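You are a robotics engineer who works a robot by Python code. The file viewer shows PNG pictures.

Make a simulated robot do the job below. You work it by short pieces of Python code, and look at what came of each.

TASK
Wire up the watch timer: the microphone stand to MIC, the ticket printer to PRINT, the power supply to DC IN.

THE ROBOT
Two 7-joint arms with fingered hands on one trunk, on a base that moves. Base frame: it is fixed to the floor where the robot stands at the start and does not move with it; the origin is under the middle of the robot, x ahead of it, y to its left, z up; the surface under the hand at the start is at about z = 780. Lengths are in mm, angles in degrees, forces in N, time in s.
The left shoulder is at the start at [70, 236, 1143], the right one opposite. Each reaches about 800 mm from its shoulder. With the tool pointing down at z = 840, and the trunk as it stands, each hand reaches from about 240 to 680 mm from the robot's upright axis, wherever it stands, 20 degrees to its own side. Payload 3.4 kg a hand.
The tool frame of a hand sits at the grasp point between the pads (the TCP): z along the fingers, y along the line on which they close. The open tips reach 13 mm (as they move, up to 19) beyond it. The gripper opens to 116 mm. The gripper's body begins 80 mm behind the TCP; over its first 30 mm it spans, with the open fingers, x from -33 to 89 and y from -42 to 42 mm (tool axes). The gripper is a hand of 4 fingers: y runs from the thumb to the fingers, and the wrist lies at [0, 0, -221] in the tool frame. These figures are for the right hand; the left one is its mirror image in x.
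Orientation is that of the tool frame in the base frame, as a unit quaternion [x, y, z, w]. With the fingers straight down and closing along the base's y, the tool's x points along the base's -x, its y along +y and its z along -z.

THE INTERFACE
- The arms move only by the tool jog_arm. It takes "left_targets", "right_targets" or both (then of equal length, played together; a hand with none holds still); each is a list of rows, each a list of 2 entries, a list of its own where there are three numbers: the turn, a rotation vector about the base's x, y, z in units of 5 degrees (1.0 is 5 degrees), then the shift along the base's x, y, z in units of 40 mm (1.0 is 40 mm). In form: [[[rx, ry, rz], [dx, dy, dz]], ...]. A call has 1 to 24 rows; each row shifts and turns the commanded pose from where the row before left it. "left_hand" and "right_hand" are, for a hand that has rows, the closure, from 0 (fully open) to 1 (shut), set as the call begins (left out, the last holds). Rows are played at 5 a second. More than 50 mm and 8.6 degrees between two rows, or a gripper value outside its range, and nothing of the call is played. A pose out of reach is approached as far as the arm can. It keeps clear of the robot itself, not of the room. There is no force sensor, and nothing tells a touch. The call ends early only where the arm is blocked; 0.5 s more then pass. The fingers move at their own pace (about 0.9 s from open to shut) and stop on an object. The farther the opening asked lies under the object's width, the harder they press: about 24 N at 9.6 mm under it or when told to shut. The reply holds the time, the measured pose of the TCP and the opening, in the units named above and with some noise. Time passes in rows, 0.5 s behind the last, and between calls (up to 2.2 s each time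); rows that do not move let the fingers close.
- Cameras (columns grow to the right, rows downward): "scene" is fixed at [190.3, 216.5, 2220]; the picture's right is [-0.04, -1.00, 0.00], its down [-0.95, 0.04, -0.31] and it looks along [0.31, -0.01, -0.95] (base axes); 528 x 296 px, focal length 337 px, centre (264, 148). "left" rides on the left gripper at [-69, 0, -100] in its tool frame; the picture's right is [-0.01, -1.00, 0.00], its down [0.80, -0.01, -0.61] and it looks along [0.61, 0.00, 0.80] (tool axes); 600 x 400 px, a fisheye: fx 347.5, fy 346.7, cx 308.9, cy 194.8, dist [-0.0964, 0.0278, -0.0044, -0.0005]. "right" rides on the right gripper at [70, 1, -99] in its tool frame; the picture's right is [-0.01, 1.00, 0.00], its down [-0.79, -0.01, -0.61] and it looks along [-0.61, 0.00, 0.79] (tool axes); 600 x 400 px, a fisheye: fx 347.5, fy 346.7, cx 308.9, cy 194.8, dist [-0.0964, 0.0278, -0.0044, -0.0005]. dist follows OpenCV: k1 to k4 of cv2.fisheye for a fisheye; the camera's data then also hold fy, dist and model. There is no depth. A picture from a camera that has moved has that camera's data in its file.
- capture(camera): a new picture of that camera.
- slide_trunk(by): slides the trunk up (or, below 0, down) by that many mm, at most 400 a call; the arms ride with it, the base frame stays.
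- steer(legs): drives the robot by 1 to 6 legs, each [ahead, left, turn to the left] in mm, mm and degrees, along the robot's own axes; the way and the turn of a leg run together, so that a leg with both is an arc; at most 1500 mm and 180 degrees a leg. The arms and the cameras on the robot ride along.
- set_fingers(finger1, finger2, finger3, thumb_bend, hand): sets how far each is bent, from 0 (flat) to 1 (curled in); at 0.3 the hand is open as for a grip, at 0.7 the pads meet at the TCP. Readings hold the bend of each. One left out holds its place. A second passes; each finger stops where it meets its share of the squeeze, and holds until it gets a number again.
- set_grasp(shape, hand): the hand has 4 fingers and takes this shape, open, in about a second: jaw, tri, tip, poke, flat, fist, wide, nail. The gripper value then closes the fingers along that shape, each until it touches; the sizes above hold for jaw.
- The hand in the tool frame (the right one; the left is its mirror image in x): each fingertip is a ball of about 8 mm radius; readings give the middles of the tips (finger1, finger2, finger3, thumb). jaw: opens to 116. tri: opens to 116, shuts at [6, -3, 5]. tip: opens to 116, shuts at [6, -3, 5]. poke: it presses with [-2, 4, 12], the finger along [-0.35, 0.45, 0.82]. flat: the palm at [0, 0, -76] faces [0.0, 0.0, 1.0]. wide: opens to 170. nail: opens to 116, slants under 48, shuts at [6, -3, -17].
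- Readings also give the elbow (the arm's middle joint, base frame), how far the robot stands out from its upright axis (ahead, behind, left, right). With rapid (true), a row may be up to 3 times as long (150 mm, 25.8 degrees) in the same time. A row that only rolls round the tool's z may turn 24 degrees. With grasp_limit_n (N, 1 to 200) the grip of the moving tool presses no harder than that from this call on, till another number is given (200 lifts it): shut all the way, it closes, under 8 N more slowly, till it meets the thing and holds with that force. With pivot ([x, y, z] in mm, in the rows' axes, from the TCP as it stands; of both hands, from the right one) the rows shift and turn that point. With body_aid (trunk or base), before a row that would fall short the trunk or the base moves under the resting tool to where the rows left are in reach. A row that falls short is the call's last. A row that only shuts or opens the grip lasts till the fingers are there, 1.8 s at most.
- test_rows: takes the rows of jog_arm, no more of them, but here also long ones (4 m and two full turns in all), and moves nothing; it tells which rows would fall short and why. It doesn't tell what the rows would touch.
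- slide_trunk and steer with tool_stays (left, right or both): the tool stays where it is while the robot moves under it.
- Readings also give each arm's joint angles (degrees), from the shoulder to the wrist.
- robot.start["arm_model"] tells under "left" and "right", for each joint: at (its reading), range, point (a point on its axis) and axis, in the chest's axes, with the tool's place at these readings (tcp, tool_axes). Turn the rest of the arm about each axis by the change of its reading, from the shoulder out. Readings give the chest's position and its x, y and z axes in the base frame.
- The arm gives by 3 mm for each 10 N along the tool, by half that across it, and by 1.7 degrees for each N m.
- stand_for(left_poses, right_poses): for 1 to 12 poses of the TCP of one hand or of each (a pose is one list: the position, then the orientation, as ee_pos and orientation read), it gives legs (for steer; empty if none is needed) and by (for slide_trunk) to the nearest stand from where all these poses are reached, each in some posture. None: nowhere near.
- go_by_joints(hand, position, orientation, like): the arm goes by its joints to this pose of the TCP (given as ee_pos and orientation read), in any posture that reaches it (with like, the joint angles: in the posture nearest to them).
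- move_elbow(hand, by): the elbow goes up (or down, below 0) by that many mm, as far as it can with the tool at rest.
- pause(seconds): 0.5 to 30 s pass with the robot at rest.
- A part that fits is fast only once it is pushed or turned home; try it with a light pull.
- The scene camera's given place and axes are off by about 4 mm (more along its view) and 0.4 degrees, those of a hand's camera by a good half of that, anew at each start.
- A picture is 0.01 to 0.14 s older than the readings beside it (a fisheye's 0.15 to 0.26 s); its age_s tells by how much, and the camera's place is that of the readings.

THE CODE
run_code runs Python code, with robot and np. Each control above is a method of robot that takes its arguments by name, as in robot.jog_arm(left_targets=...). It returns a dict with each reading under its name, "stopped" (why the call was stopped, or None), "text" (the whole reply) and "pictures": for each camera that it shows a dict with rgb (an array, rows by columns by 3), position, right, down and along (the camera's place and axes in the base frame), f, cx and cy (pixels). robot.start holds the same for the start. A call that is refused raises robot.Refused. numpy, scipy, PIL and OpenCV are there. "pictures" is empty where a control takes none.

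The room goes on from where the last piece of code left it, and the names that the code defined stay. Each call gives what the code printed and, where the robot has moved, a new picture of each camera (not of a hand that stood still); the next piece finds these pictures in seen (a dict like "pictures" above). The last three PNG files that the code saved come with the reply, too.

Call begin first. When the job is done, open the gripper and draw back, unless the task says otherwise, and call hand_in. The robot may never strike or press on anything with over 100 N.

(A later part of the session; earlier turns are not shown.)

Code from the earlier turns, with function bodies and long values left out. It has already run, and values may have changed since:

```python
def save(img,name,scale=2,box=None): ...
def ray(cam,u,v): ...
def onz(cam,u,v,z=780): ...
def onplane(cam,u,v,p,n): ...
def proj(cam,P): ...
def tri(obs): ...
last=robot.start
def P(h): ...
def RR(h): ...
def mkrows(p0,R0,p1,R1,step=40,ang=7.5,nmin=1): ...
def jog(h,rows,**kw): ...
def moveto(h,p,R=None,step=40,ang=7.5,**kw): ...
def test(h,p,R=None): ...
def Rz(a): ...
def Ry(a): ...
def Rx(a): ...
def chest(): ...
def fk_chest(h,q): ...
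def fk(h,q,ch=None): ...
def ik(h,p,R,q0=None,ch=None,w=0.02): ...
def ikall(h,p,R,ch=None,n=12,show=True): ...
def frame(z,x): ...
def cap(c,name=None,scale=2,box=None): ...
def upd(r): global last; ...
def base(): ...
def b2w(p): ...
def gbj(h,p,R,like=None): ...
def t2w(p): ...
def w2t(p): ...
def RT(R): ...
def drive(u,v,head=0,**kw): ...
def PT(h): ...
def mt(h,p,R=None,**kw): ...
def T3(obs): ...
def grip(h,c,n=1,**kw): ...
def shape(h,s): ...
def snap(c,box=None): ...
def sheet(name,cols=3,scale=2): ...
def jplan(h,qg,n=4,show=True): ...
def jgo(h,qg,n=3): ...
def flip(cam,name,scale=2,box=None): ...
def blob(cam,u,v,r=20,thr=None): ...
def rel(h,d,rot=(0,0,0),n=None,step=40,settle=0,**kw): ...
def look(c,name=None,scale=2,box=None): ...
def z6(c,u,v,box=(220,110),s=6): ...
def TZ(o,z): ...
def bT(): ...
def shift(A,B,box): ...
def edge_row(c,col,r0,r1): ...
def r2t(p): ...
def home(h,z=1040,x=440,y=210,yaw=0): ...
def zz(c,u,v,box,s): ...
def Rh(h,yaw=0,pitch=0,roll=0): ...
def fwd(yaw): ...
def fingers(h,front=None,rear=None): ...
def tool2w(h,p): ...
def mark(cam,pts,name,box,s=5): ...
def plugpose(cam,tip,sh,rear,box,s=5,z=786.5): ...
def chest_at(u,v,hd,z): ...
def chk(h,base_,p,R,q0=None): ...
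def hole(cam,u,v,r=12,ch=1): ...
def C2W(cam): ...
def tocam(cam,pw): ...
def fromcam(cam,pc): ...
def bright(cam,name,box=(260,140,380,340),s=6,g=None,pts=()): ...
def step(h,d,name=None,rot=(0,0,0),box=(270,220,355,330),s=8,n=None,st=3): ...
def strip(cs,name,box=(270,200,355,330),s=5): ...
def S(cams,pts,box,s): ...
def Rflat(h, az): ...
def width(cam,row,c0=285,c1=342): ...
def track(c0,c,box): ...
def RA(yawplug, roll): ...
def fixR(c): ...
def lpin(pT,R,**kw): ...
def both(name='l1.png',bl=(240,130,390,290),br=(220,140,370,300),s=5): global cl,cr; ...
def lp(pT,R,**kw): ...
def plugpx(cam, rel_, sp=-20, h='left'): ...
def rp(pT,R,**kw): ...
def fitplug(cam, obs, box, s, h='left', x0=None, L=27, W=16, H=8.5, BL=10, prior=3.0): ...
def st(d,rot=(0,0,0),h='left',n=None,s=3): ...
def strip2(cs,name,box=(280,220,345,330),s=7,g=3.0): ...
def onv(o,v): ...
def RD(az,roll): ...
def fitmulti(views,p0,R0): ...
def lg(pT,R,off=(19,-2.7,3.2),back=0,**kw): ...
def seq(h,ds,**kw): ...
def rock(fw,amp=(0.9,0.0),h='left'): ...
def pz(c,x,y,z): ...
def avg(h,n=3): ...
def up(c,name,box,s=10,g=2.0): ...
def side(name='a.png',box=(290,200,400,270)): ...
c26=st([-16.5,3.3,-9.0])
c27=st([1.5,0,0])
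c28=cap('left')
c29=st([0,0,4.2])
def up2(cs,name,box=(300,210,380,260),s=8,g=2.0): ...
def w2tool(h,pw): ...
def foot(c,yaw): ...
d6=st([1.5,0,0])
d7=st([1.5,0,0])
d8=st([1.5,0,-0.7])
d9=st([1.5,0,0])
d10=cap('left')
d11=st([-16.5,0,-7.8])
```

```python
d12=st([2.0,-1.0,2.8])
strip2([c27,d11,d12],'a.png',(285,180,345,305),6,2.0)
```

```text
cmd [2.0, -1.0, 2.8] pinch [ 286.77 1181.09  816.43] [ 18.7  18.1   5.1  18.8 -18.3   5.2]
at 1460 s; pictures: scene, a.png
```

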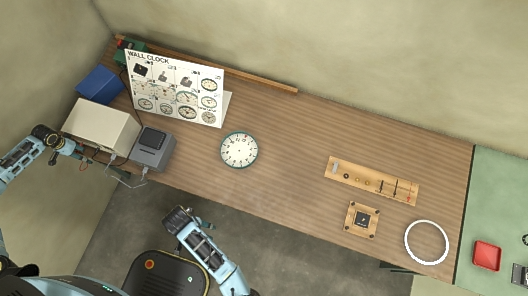

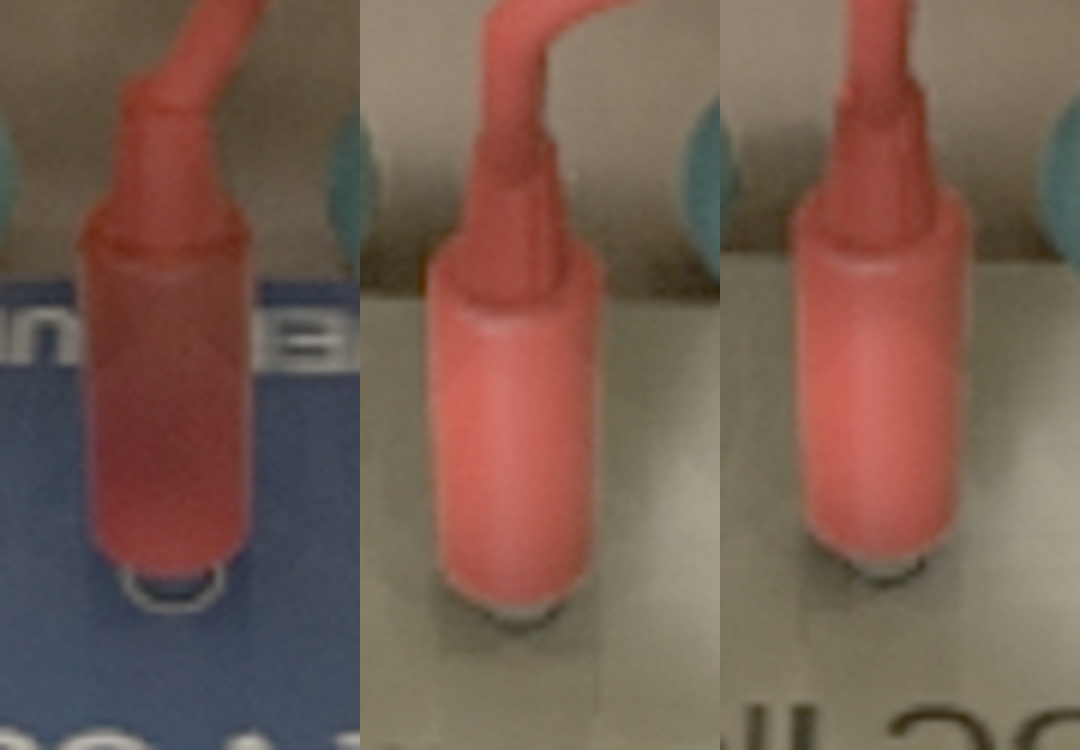

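```python
fingers('left',0.675,None); fingers('left',0.70,None)
d13=cap('left')
strip2([c28,c29,d13],'a.png',(285,180,345,305),6,2.0)
print(w2t(tool2w('left',[19,0,7])))
```

```text
left tips [[-18.0, 74.7, 0.8], [18.2, 13.1, 5.0], [19.7, -12.8, 4.9], [-19.2, -74.5, 1.1]] bend [0.2, 0.67, 0.66, 0.18] gap 135.0
left tips [[-18.0, 74.7, 0.8], [19.3, 10.0, 5.8], [19.2, -10.4, 7.2], [-19.2, -74.5, 1.1]] bend [0.2, 0.68, 0.68, 0.18] gap 135.0
[ 283.68 1181.32  815.49]
at 1462 s; pictures: scene, a.png
```

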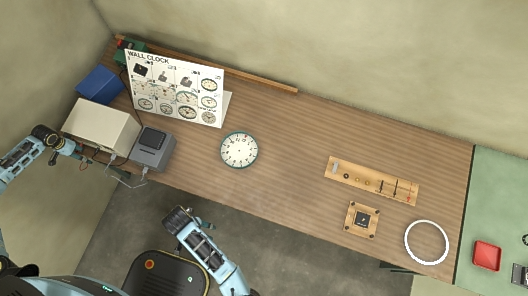

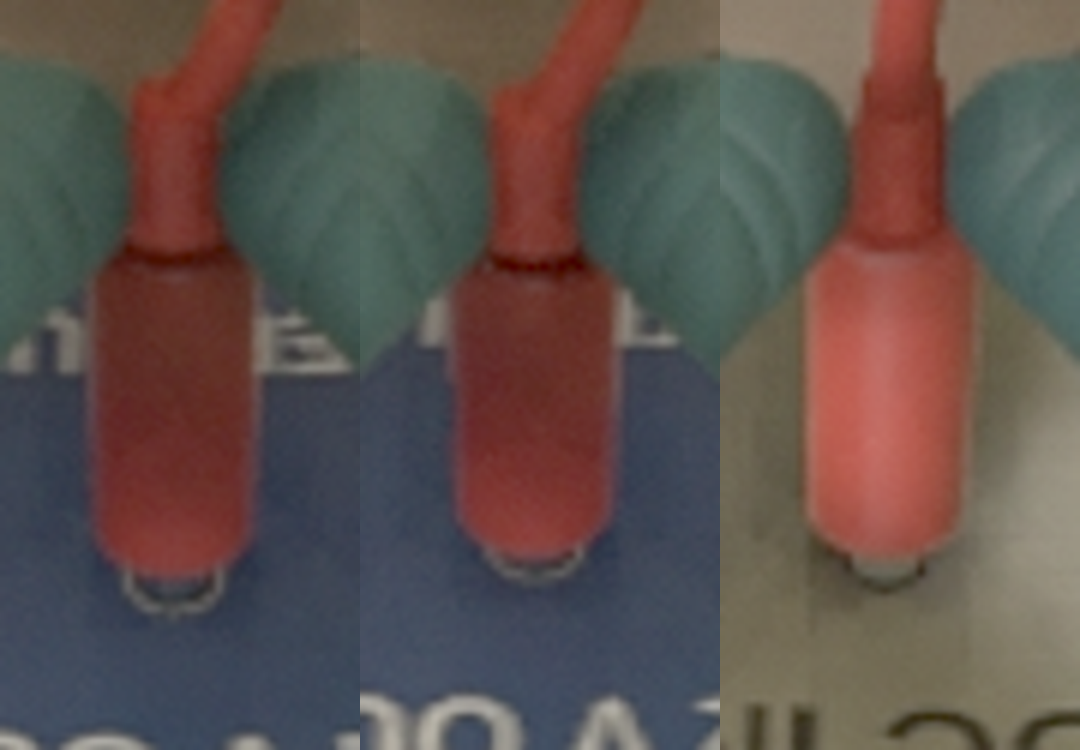

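```python
d14=st([0,0,3.0])
strip2([c29,d13,d14],'a.png',(285,180,345,305),6,2.0)
```

```text
cmd [0, 0, 3.0] pinch [ 283.59 1183.    820.09] [ 19.3  10.    5.8  19.2 -10.4   7.2]
at 1463 s; pictures: scene, left, a.png
```

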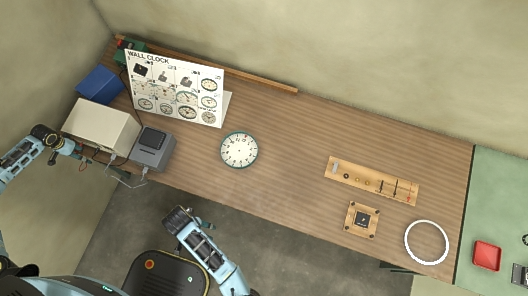

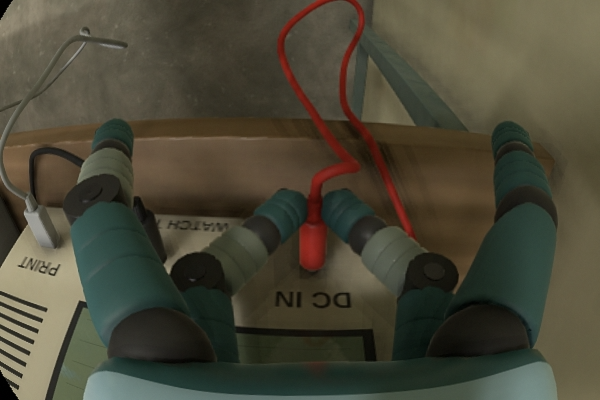

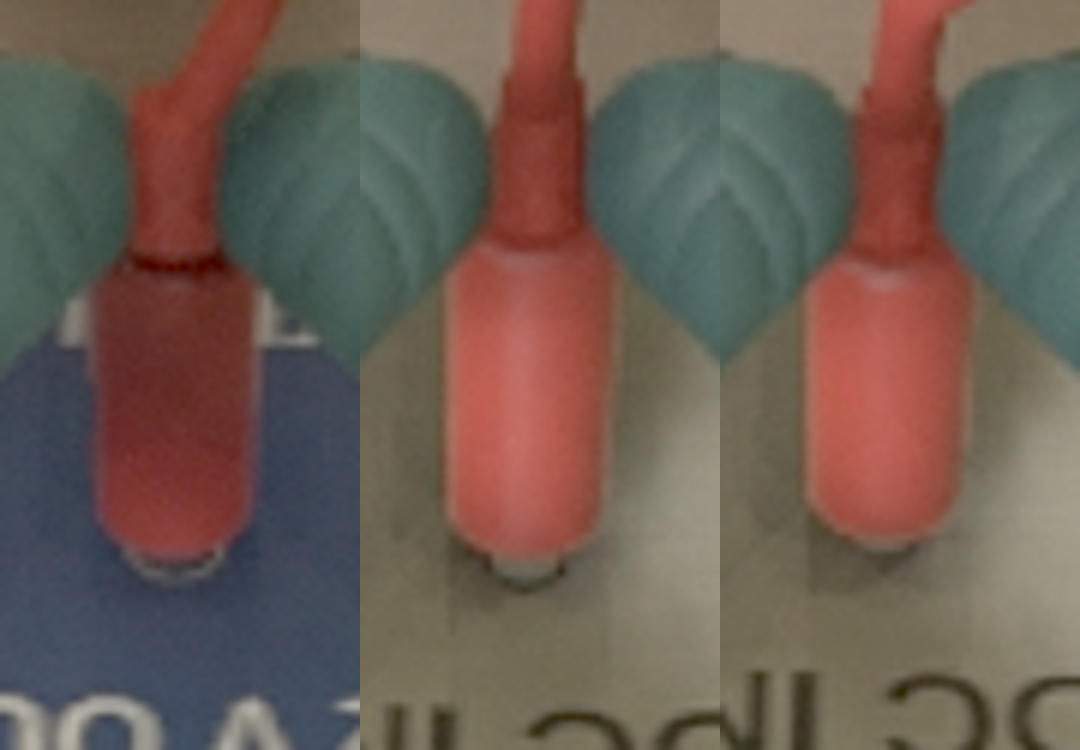

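```python
d15=st([2.0,-0.3,-1.5]); d16=st([2.5,0,0])
strip2([d14,d15,d16],'a.png',(285,180,345,305),6,2.0)
```

```text
cmd [2.0, -0.3, -1.5] pinch [ 284.59 1181.62  817.42] [ 19.3  10.    5.8  19.2 -10.4   7.2]
cmd [2.5, 0, 0] pinch [ 285.33 1180.2   817.08] [ 18.9  10.1   5.5  19.6 -10.4   5.3]
at 1465 s; pictures: scene, a.png
```

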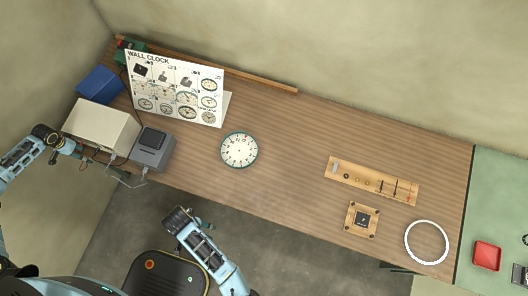

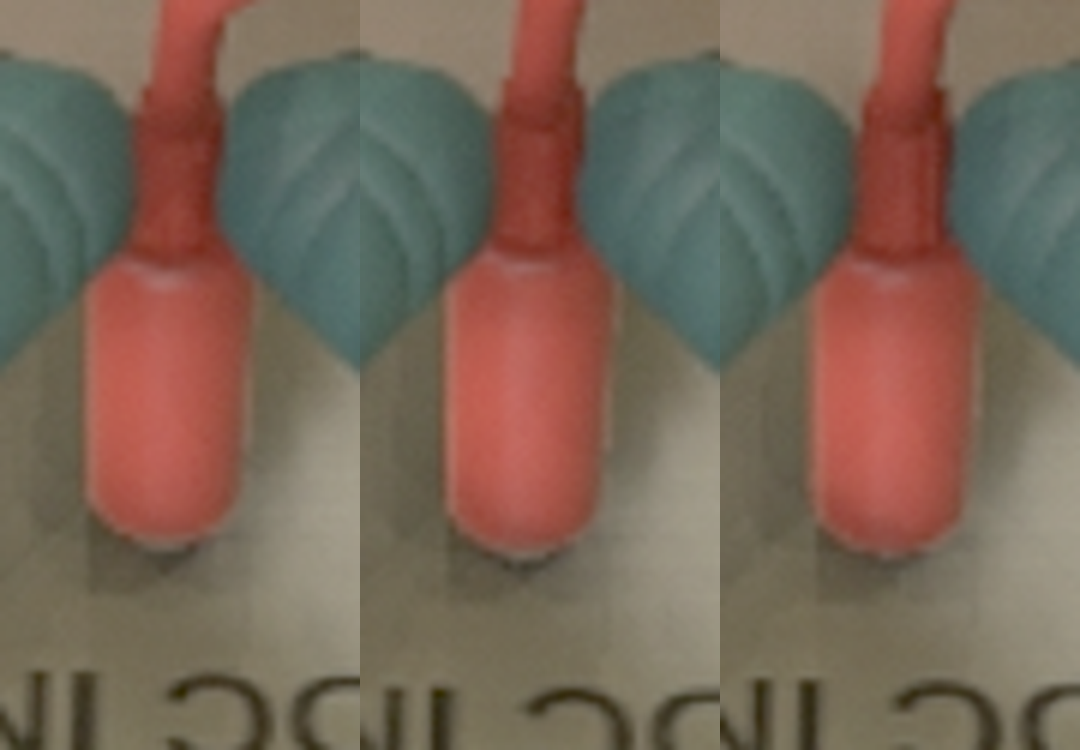

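```python
d17=st([2.5,0,0.3]); d18=st([2.5,0,0])
strip2([d16,d17,d18],'a.png',(285,180,345,305),6,2.0)
```

```text
cmd [2.5, 0, 0.3] pinch [ 289.61 1181.6   816.68] [ 18.9  10.1   5.5  19.6 -10.4   5.3]
cmd [2.5, 0, 0] pinch [ 291.34 1181.82  818.48] [ 18.9  10.1   5.5  19.6 -10.4   5.3]
at 1468 s; pictures: scene, left, a.png
```

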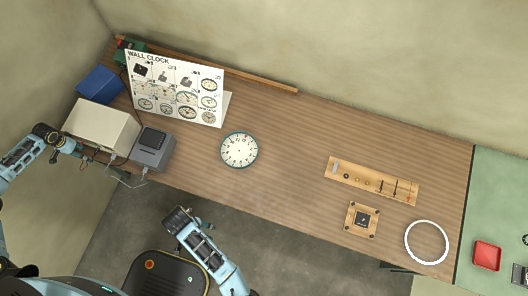

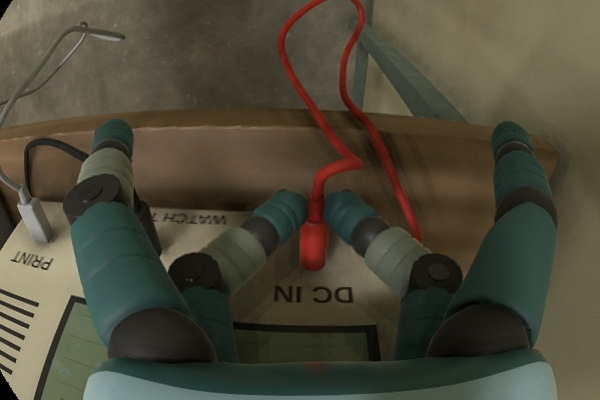

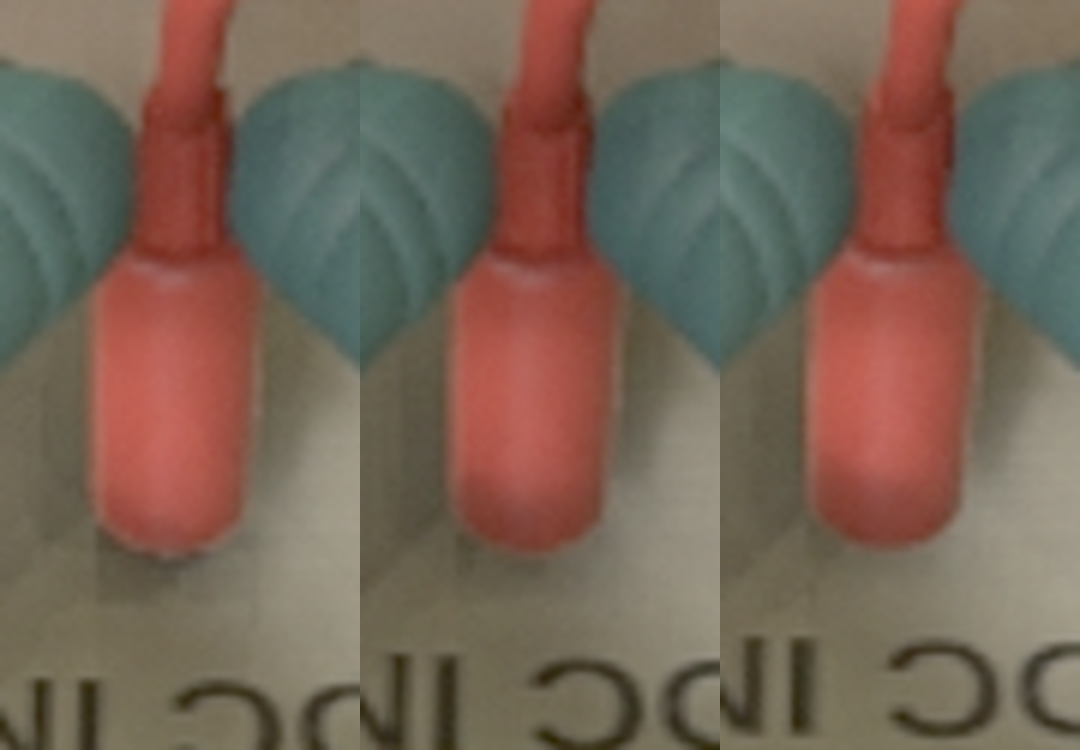

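```python
fingers('left',0.715,None)
d19=st([2.0,0,0]); d20=st([2.0,0,0])
strip2([d18,d19,d20],'a.png',(285,180,345,305),6,2.0)
```

```text
left tips [[-18.0, 74.7, 0.8], [18.9, 10.1, 5.5], [19.6, -10.4, 5.3], [-19.2, -74.5, 1.1]] bend [0.2, 0.69, 0.68, 0.18] gap 135.0
cmd [2.0, 0, 0] pinch [ 292.21 1182.11  817.76] [ 18.9  10.1   5.5  19.6 -10.4   5.3]
cmd [2.0, 0, 0] pinch [ 293.02 1182.91  817.31] [ 18.5   8.8   4.4  19.6 -10.4   5.3]
at 1471 s; pictures: scene, a.png
```

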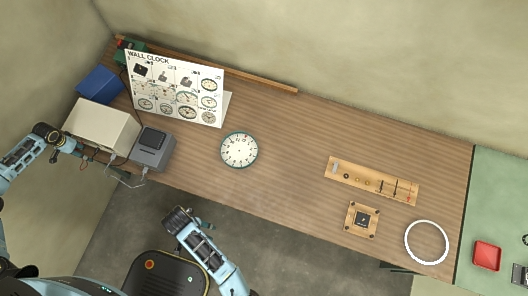

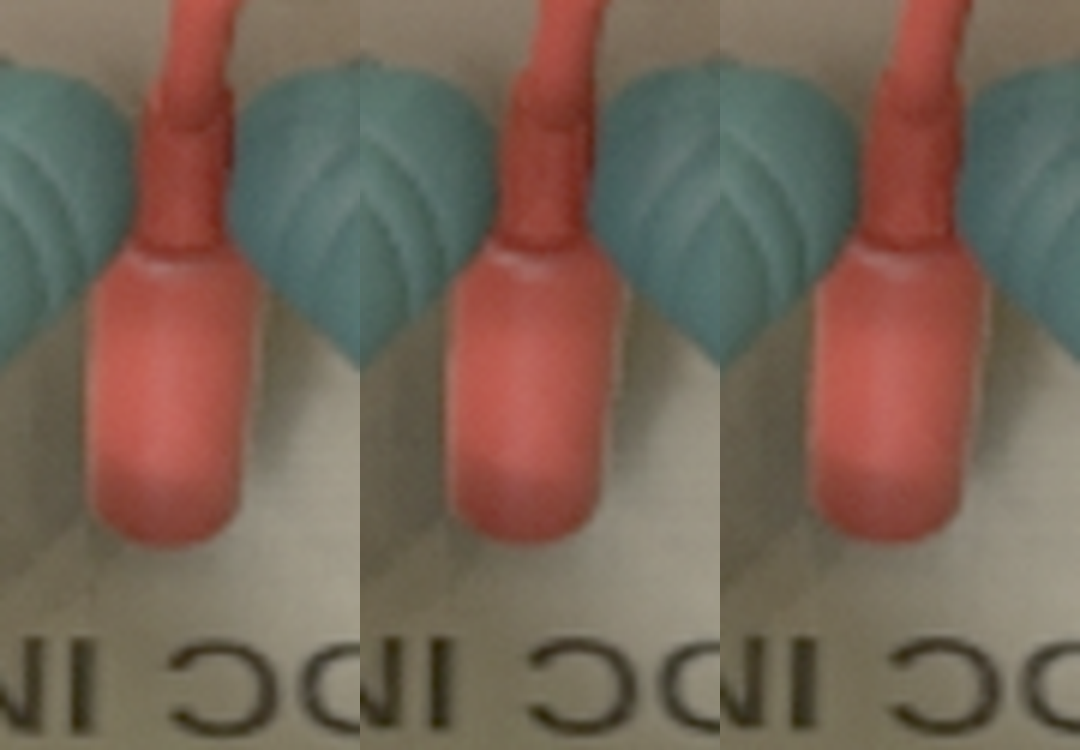

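```python
d21=st([-4.5,0,0])
fingers('left',0.70,None)
d22=st([-2.5,0,0]); d23=st([-2.0,0,0])
strip2([d21,d22,d23],'a.png',(285,180,345,305),6,2.0)
```

```text
cmd [-4.5, 0, 0] pinch [ 290.5  1182.74  816.91] [ 18.5   8.8   4.4  19.6 -10.4   5.3]
left tips [[-18.0, 74.7, 0.8], [18.5, 10.4, 4.9], [19.1, -10.1, 6.0], [-19.2, -74.5, 1.1]] bend [0.2, 0.68, 0.68, 0.18] gap 135.0
cmd [-2.5, 0, 0] pinch [ 290.5  1181.33  817.85] [ 18.5  10.4   4.9  19.1 -10.1   6. ]
cmd [-2.0, 0, 0] pinch [ 291.12 1180.55  818.99] [18.5 10.4  4.9 19.1 -8.   4.8]
at 1475 s; pictures: scene, a.png
```

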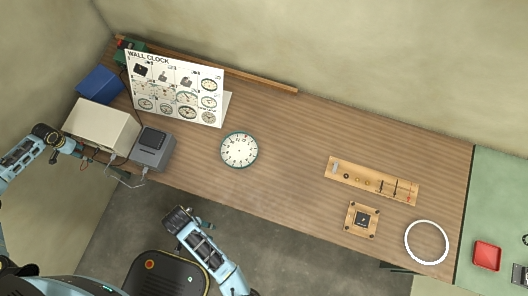

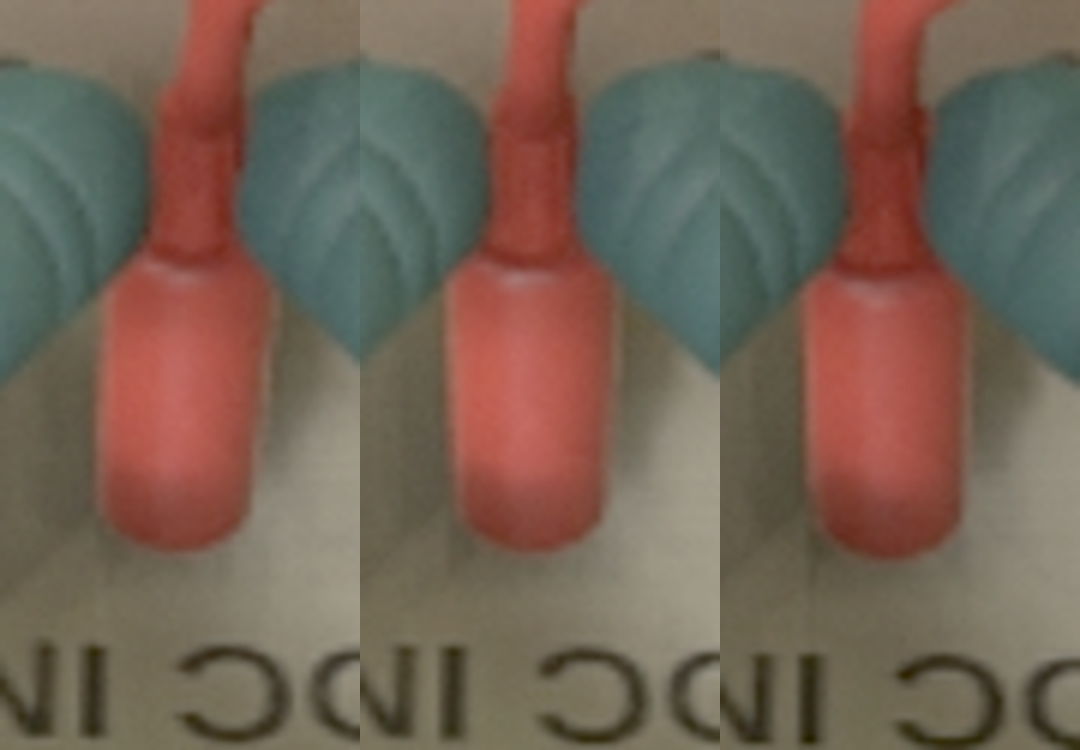

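```python
d24=st([4.0,0.5,-0.7]); d25=st([3.5,0,0])
d26=st([-4.0,0,0])
fingers('left',0.60,None)
d27=cap('left')
rel('left',[-4,0,25],step=6); rel('left',[-20,0,45],step=15)
cl=look('left')
strip2([d25,d26,d27],'a.png',(285,180,345,305),6,2.0)
```

```text
cmd [4.0, 0.5, -0.7] pinch [ 290.8  1182.85  817.06] [ 18.5  10.4   4.9  18.8 -10.3   5.1]
cmd [3.5, 0, 0] pinch [ 291.99 1183.05  817.57] [ 18.9  10.1   5.6  18.9 -10.1   6.5]
cmd [-4.0, 0, 0] pinch [ 292.14 1182.06  817.91] [ 18.6  10.1   4.8  18.9 -10.1   6.5]
left tips [[-18.0, 74.7, 0.8], [19.8, 22.4, 4.7], [18.6, -22.1, 4.9], [-19.2, -74.5, 1.1]] bend [0.2, 0.6, 0.6, 0.18] gap 135.0
at 1483 s; pictures: scene, left, a.png
```

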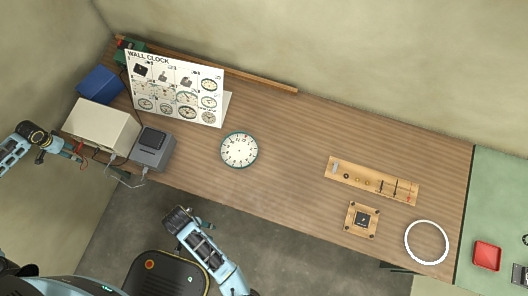

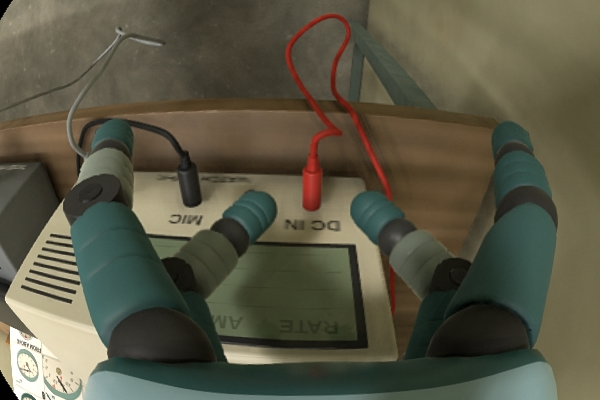

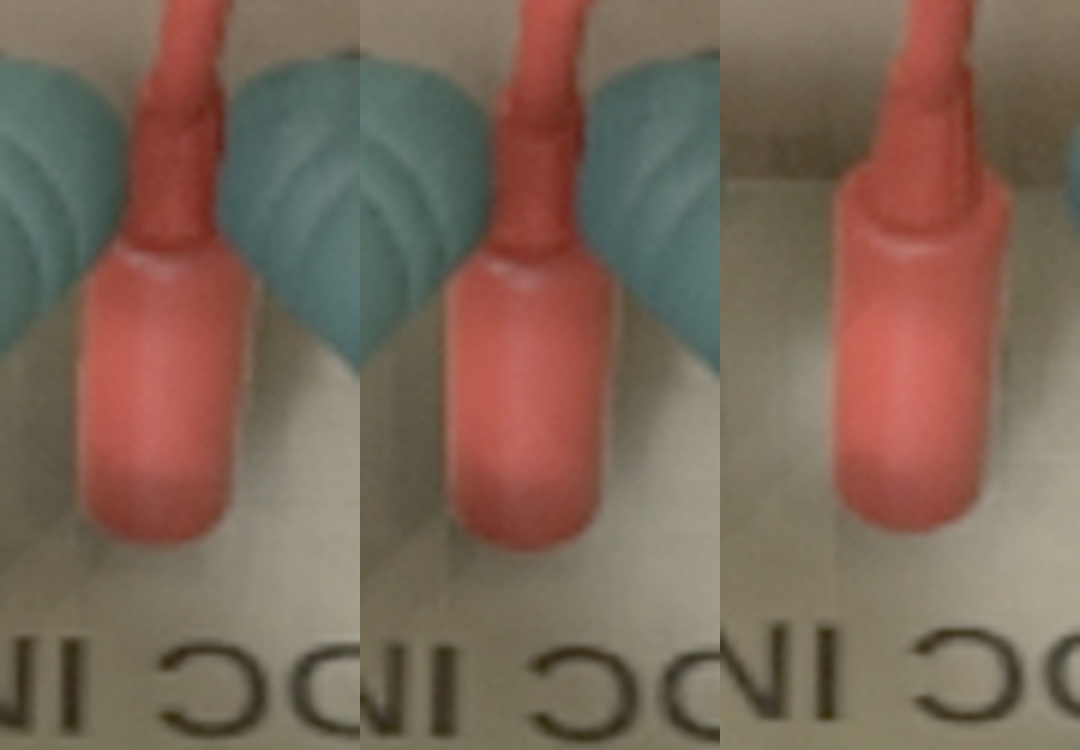

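```python
shape('left','jaw')
mt('left',[230,1160,990],Rh('left',0),step=20)
upd(robot.slide_trunk(by=80))
mt('left',[325,1145,975],Rh('left',0,18),step=15,ang=5)
cl=look('left'); v1=avg('left',3)
print(w2t(v1['position']),w2t(last['left_elbow']))
a=proj(v1,t2w([322,1183,818.5])); b=proj(v1,t2w([322,1026,818.5])); print(a,b)
up(v1,'a.png',(int(b[0])-30,max(0,int(a[1])-65),int(a[0])+35,int(a[1])+35),5,1.5)
```

```text
left jaw gap 115.5 tips [[-19.4, 65.8, 4.4], [18.1, 65.9, 4.5], [18.8, -65.5, 4.9], [-19.3, -65.0, 5.4]]
left T [ 229.62 1158.36  990.9 ] err [-0.38 -1.64  0.9 ] ang 0.29 j [80.4, 71.9, -73.8, 91.0, 87.2, -96.7, -71.6] elbowT [ -66.44 1230.93 1176.8 ]
left T [ 314.68 1146.1   985.8 ] err [-10.32   1.1   10.8 ] ang 2.44 j [82.2, 26.6, -83.4, 18.6, 82.4, -99.6, -98.2] elbowT [  74.18 1072.26 1231.4 ]
[ 276.73 1146.15 1101.6 ] [  76.81 1068.66 1236.  ]
[351.29 120.82] [170.47 123.93]
at 1490 s; pictures: scene, right, left, a.png
```

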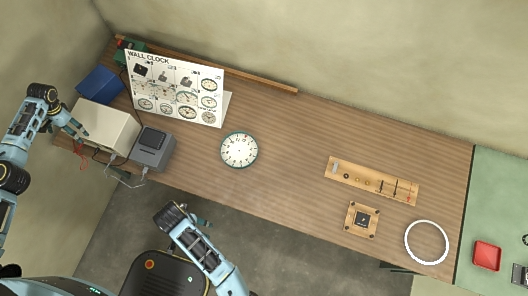

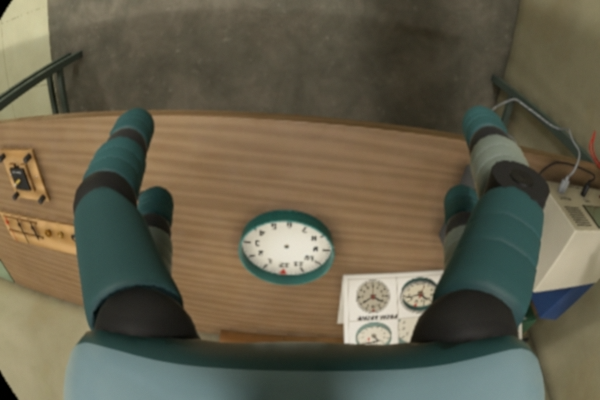

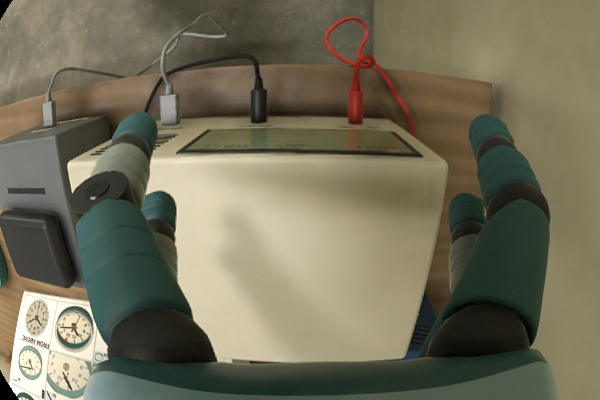

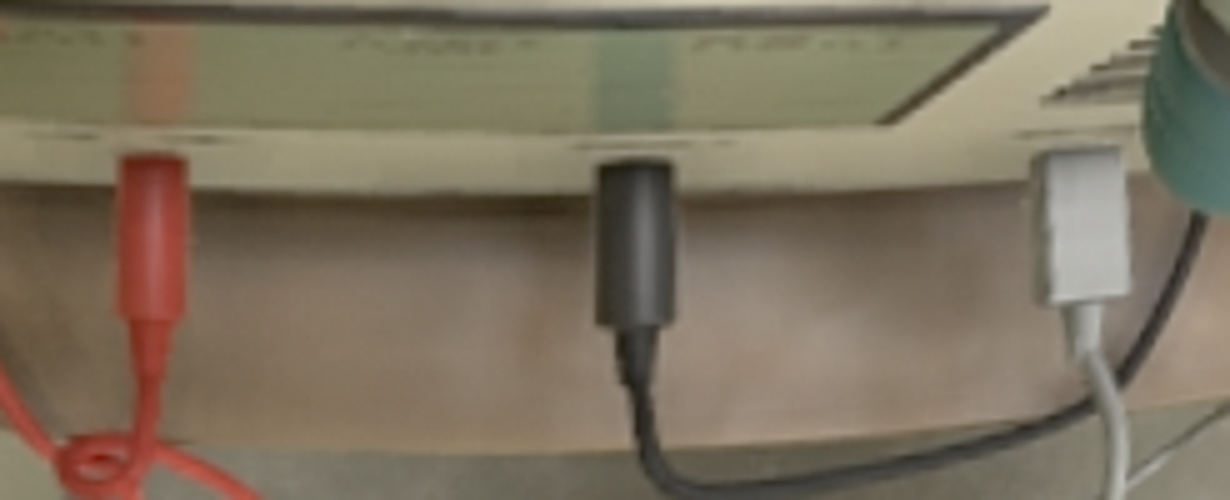

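```python
mt('left',[290,1150,1060],Rh('left',0),step=20,ang=5)
drive(10,745,0)
print(PT('left'),w2t(last['left_elbow']))
mt('left',[520,1228,985],Rh('left',-15,10),step=15,ang=5)
cl=look('left'); v2=avg('left',3)
print(w2t(v2['position']),w2t(last['left_elbow']),last['stands out'])
a=proj(v2,t2w([505,1240,818.5])); print(a)
up(v2,'a.png',(int(a[0])-50,max(0,int(a[1])-65),int(a[0])+50,int(a[1])+35),9,2.2)
```

```text
left T [ 288.77 1149.93 1062.  ] err [-1.23 -0.07  2.  ] ang 0.18 j [84.8, 59.0, -78.9, 74.1, 85.4, -95.6, -75.6] elbowT [ -16.46 1195.45 1254.3 ]
base T [ 14.02 740.05   0.  ] 0.40000000000000213 stands out [582.0, 263.0, 521.0, 531.0]
[ 547.96 1152.16 1060.3 ] [ 243.16 1201.37 1259.6 ]
left T [ 520.14 1228.45  985.3 ] err [0.14 0.45 0.3 ] ang 0.39 j [78.2, 56.8, -81.9, 57.6, 83.3, -94.4, -104.5] elbowT [ 250.83 1194.32 1232.9 ]
[ 470.59 1242.31 1096.6 ] [ 251.38 1194.84 1233.7 ] [587.0, 263.0, 565.0, 531.0]
[317.54  71.65]
at 1497 s; pictures: scene, right, left, a.png
```

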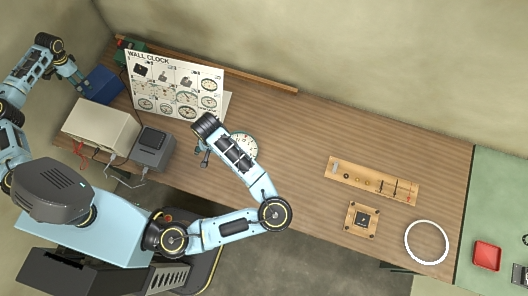

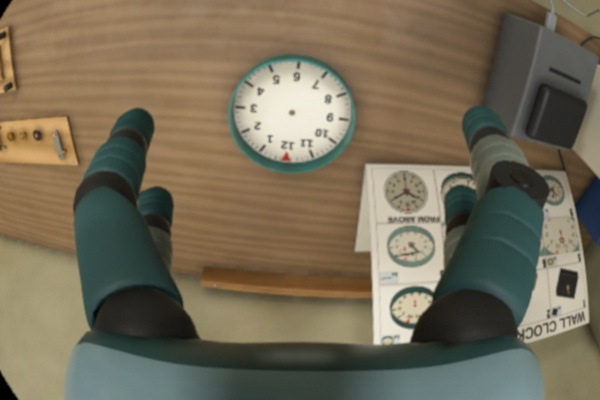

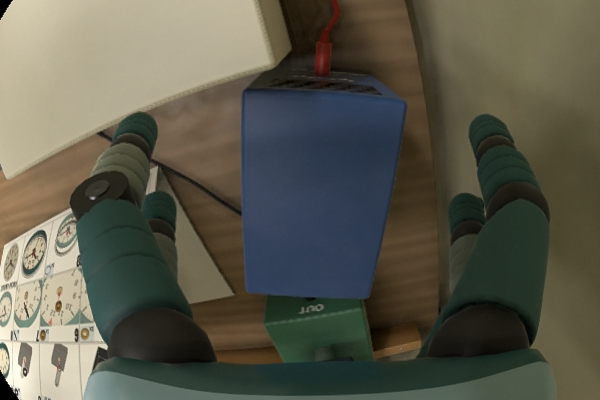

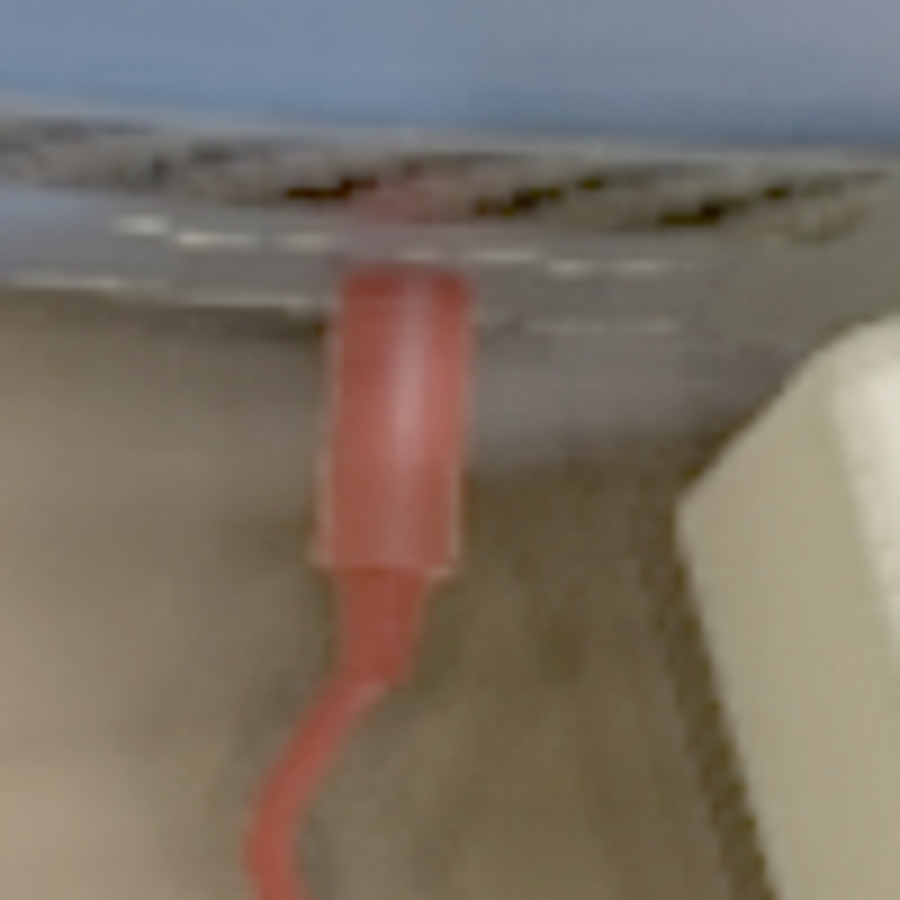

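```python
C=np.array([pz(v2,*p,900) for p in [(243,91),(406,99),(369,298),(246,294)]]); c=C.mean(0)
ax=(C[2]+C[3]-C[0]-C[1]); print(C.round(1),c.round(1),np.degrees(np.arctan2(ax[1],ax[0])),np.linalg.norm(c[:2]-[597,1181]))
mt('left',[600,1180,1020],Rh('left',0),step=20,ang=5)
mt('left',[695,1160,1010],Rh('left',10,-5),step=15,ang=5)
cl=look('left'); v3=avg('left',3)
print(w2t(v3['position']),last['stands out'])
a=proj(v3,t2w([700,1170,810])); print(a)
up(v3,'a.png',(int(a[0])-80,max(0,int(a[1])-110),int(a[0])+70,int(a[1])+70),6,2.4)
```

```text
[[ 494.5 1196.3  900. ]
 [ 522.  1288.1  900. ]
 [ 672.7 1239.9  900. ]
 [ 644.  1145.6  900. ]] [ 583.3 1217.5  900. ] -18.236247797711616 38.942831886422944
left T [ 600.59 1180.39 1018.8 ] err [ 0.59  0.39 -1.2 ] ang 0.46 j [82.2, 44.6, -77.8, 45.9, 81.0, -90.9, -89.6] elbowT [ 293.9  1151.64 1242.7 ]
left T [ 637.61 1172.29 1016.8 ] err [-57.39  12.29   6.8 ] ang 7.16 j [85.6, 26.1, -77.4, 13.4, 79.1, -86.7, -99.4] elbowT [ 339.2  1073.17 1252.6 ]
[ 566.93 1166.77 1114.4 ] [665.0, 263.0, 504.0, 532.0]
[301.65 101.96]
at 1501 s; pictures: scene, left, a.png
```

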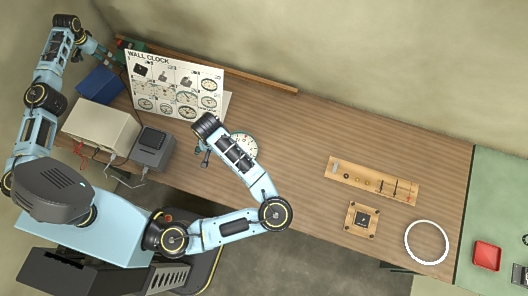

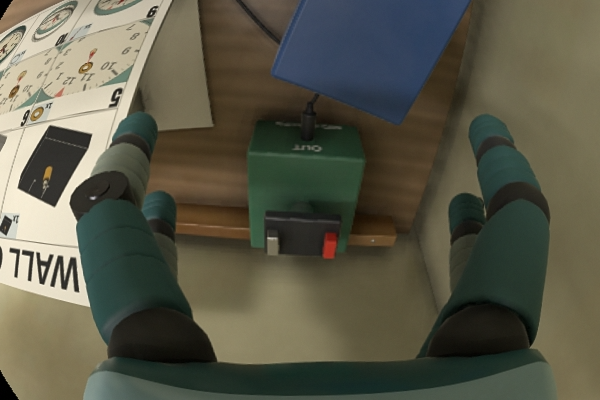

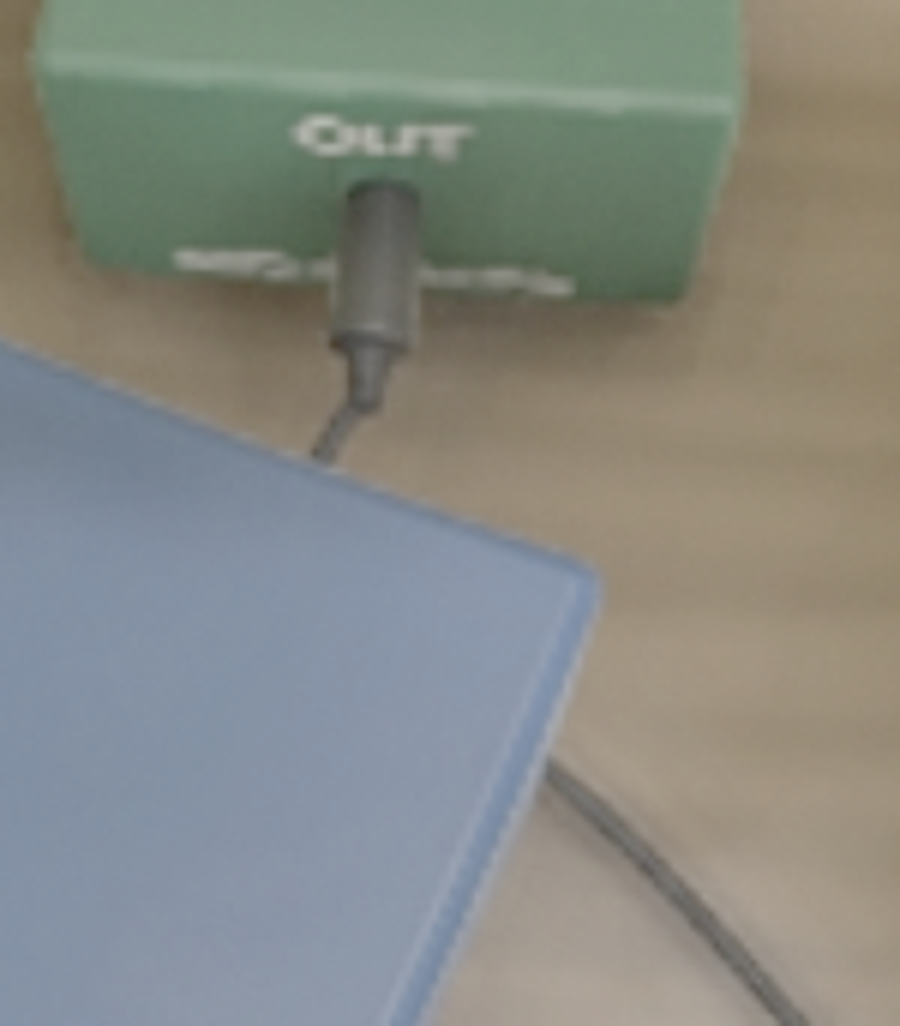

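```python
mt('left',[560,1150,1030],Rh('left',10,0),step=20,ang=5)
mt('left',[545,1085,1010],Rh('left',25,0),step=15,ang=5)
cl=look('left'); v4=avg('left',3)
a=proj(v4,t2w([644,1146,781])); print(a,w2t(v4['position']))
up(v4,'a.png',(int(a[0])-60,max(0,int(a[1])-60),int(a[0])+50,int(a[1])+50),8,2.4)
```

```text
left T [ 558.56 1150.38 1027.1 ] err [-1.44  0.38 -2.9 ] ang 0.4 j [81.5, 56.5, -79.4, 70.8, 84.1, -91.8, -66.3] elbowT [ 254.21 1191.   1244.4 ]
left T [ 544.58 1083.27 1011.7 ] err [-0.42 -1.73  1.7 ] ang 0.16 j [78.3, 55.3, -78.6, 81.6, 83.1, -90.6, -39.6] elbowT [ 257.9  1188.86 1230.6 ]
[321.81 143.48] [ 485.22 1055.62 1112.6 ]
at 1504 s; pictures: scene, left, a.png
```

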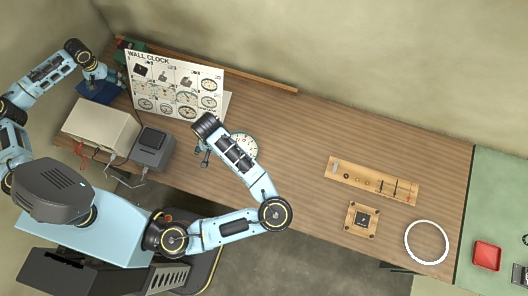

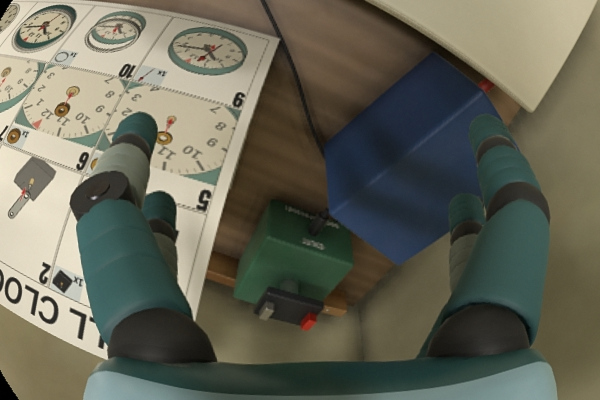

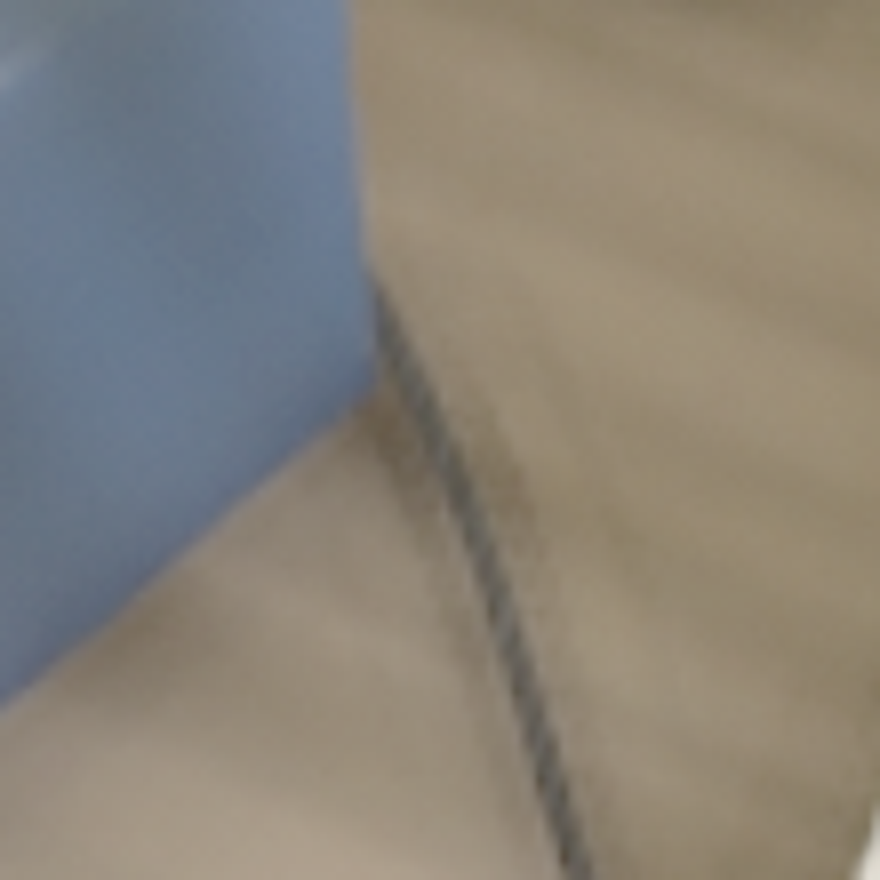

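```python
mt('left',[480,1000,1060],Rh('left',0,0),step=25,ang=5)
drive(-170,640,0)
mt('left',[325,900,985],Rh('left',0,15),step=20,ang=5)
cl=look('left'); v5=avg('left',3)
a=proj(v5,t2w([311,880,818])); print(a,w2t(v5['position']))
up(v5,'a.png',(int(a[0])-60,max(0,int(a[1])-70),int(a[0])+60,int(a[1])+30),8,1.8)
```

```text
left T [ 479.93  999.47 1062.8 ] err [-0.07 -0.53  2.8 ] ang 0.27 j [83.1, 58.2, -78.1, 105.1, 87.8, -96.8, -43.7] elbowT [ 248.14 1197.47 1249.  ]
base T [-168.02  643.96    0.  ] -0.29999999999999716 stands out [521.0, 263.0, 523.0, 531.0]
left T [323.79 900.72 985.8 ] err [-1.21  0.72  0.8 ] ang 0.37 j [77.2, 43.8, -82.1, 78.9, 89.7, -99.6, -54.8] elbowT [ 113.07 1052.05 1219.2 ]
[282.65  93.83] [ 284.48  900.15 1100.8 ]
at 1510 s; pictures: scene, right, left, a.png
```

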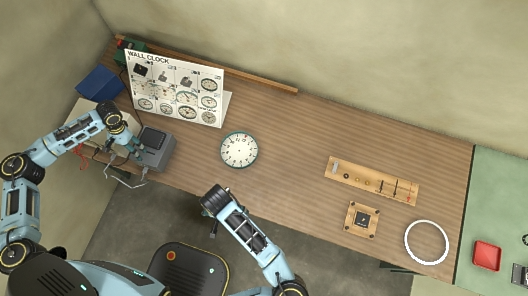

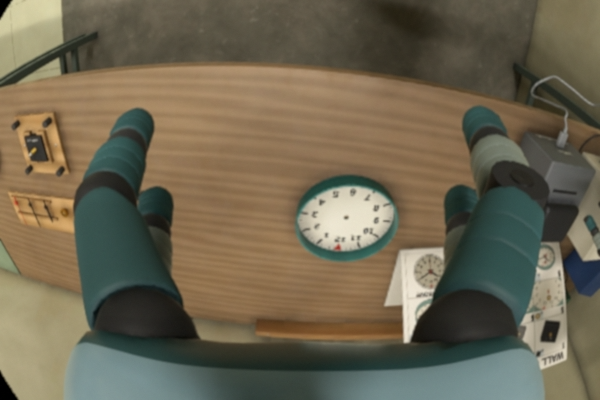

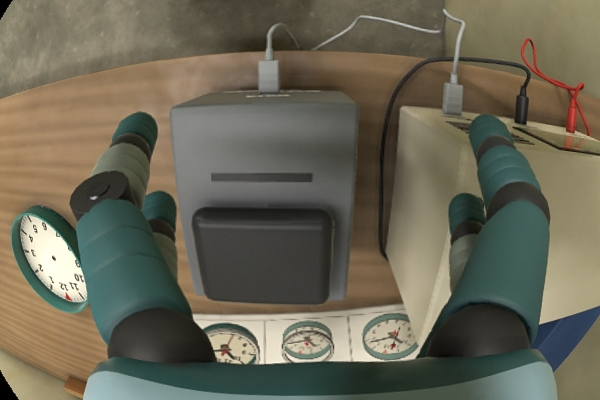

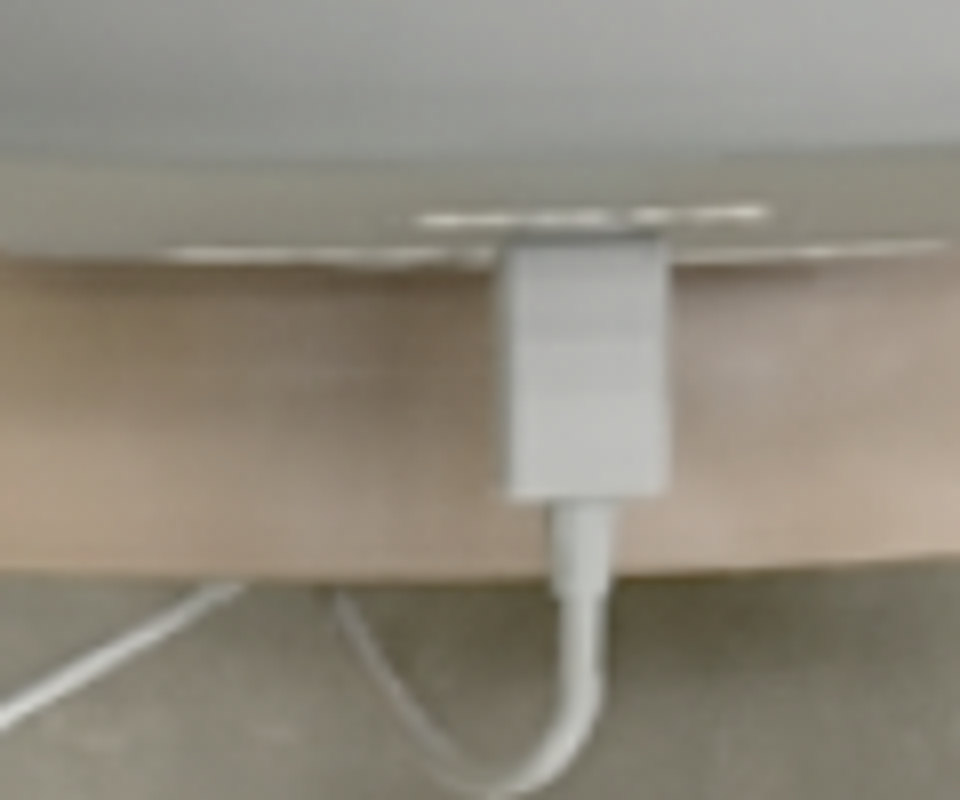

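```python
mt('left',[280,880,1070],Rh('left',0,0),step=25,ang=5)
drive(-380,450,0)
grip('left',0.0); grip('right',0.0)
upd(robot.pause(seconds=3))
print(PT('left'),PT('right'))
s0=robot.start['pictures']['scene']; s1=avg('scene',3)
from PIL import Image
def cr_(c,box,s): return np.array(Image.fromarray(c['rgb']).crop(box).resize(((box[2]-box[0])*s,(box[3]-box[1])*s),Image.BICUBIC))
Image.fromarray(np.hstack([cr_(s0,(50,25,190,200),5),cr_(s1,(50,25,190,200),5)])).save('a.png')
Image.fromarray(np.vstack([cr_(s0,(0,0,528,296),2),cr_(s1,(0,0,528,296),2)])).save('b.png')
```

```text
left T [ 280.87  881.06 1070.7 ] err [0.87 1.06 0.7 ] ang 0.37 j [81.5, 58.1, -75.8, 110.4, 87.7, -98.0, -38.2] elbowT [  68.99 1095.73 1251.7 ]
base T [-374.21  451.29    0.  ] 0.10000000000000142 stands out [503.0, 263.0, 525.0, 529.0]
left jaw c 0.0 gap 115.8 tips [[-19.4, 65.8, 4.4], [18.1, 65.9, 4.5], [19.4, -66.1, 5.2], [-19.3, -65.0, 5.4]] bend [0.3, 0.3, 0.3, 0.29]
right jaw c 0.0 gap 115.6 tips [[19.2, 65.9, 4.8], [-18.9, 66.6, 5.3], [-19.3, -66.1, 4.7], [18.4, -66.3, 4.2]] bend [0.3, 0.3, 0.3, 0.3]
[  74.66  686.14 1069.  ] [   1.02  237.44 1120.5 ]
at 1518 s; pictures: scene, right, left, a.png, b.png
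```

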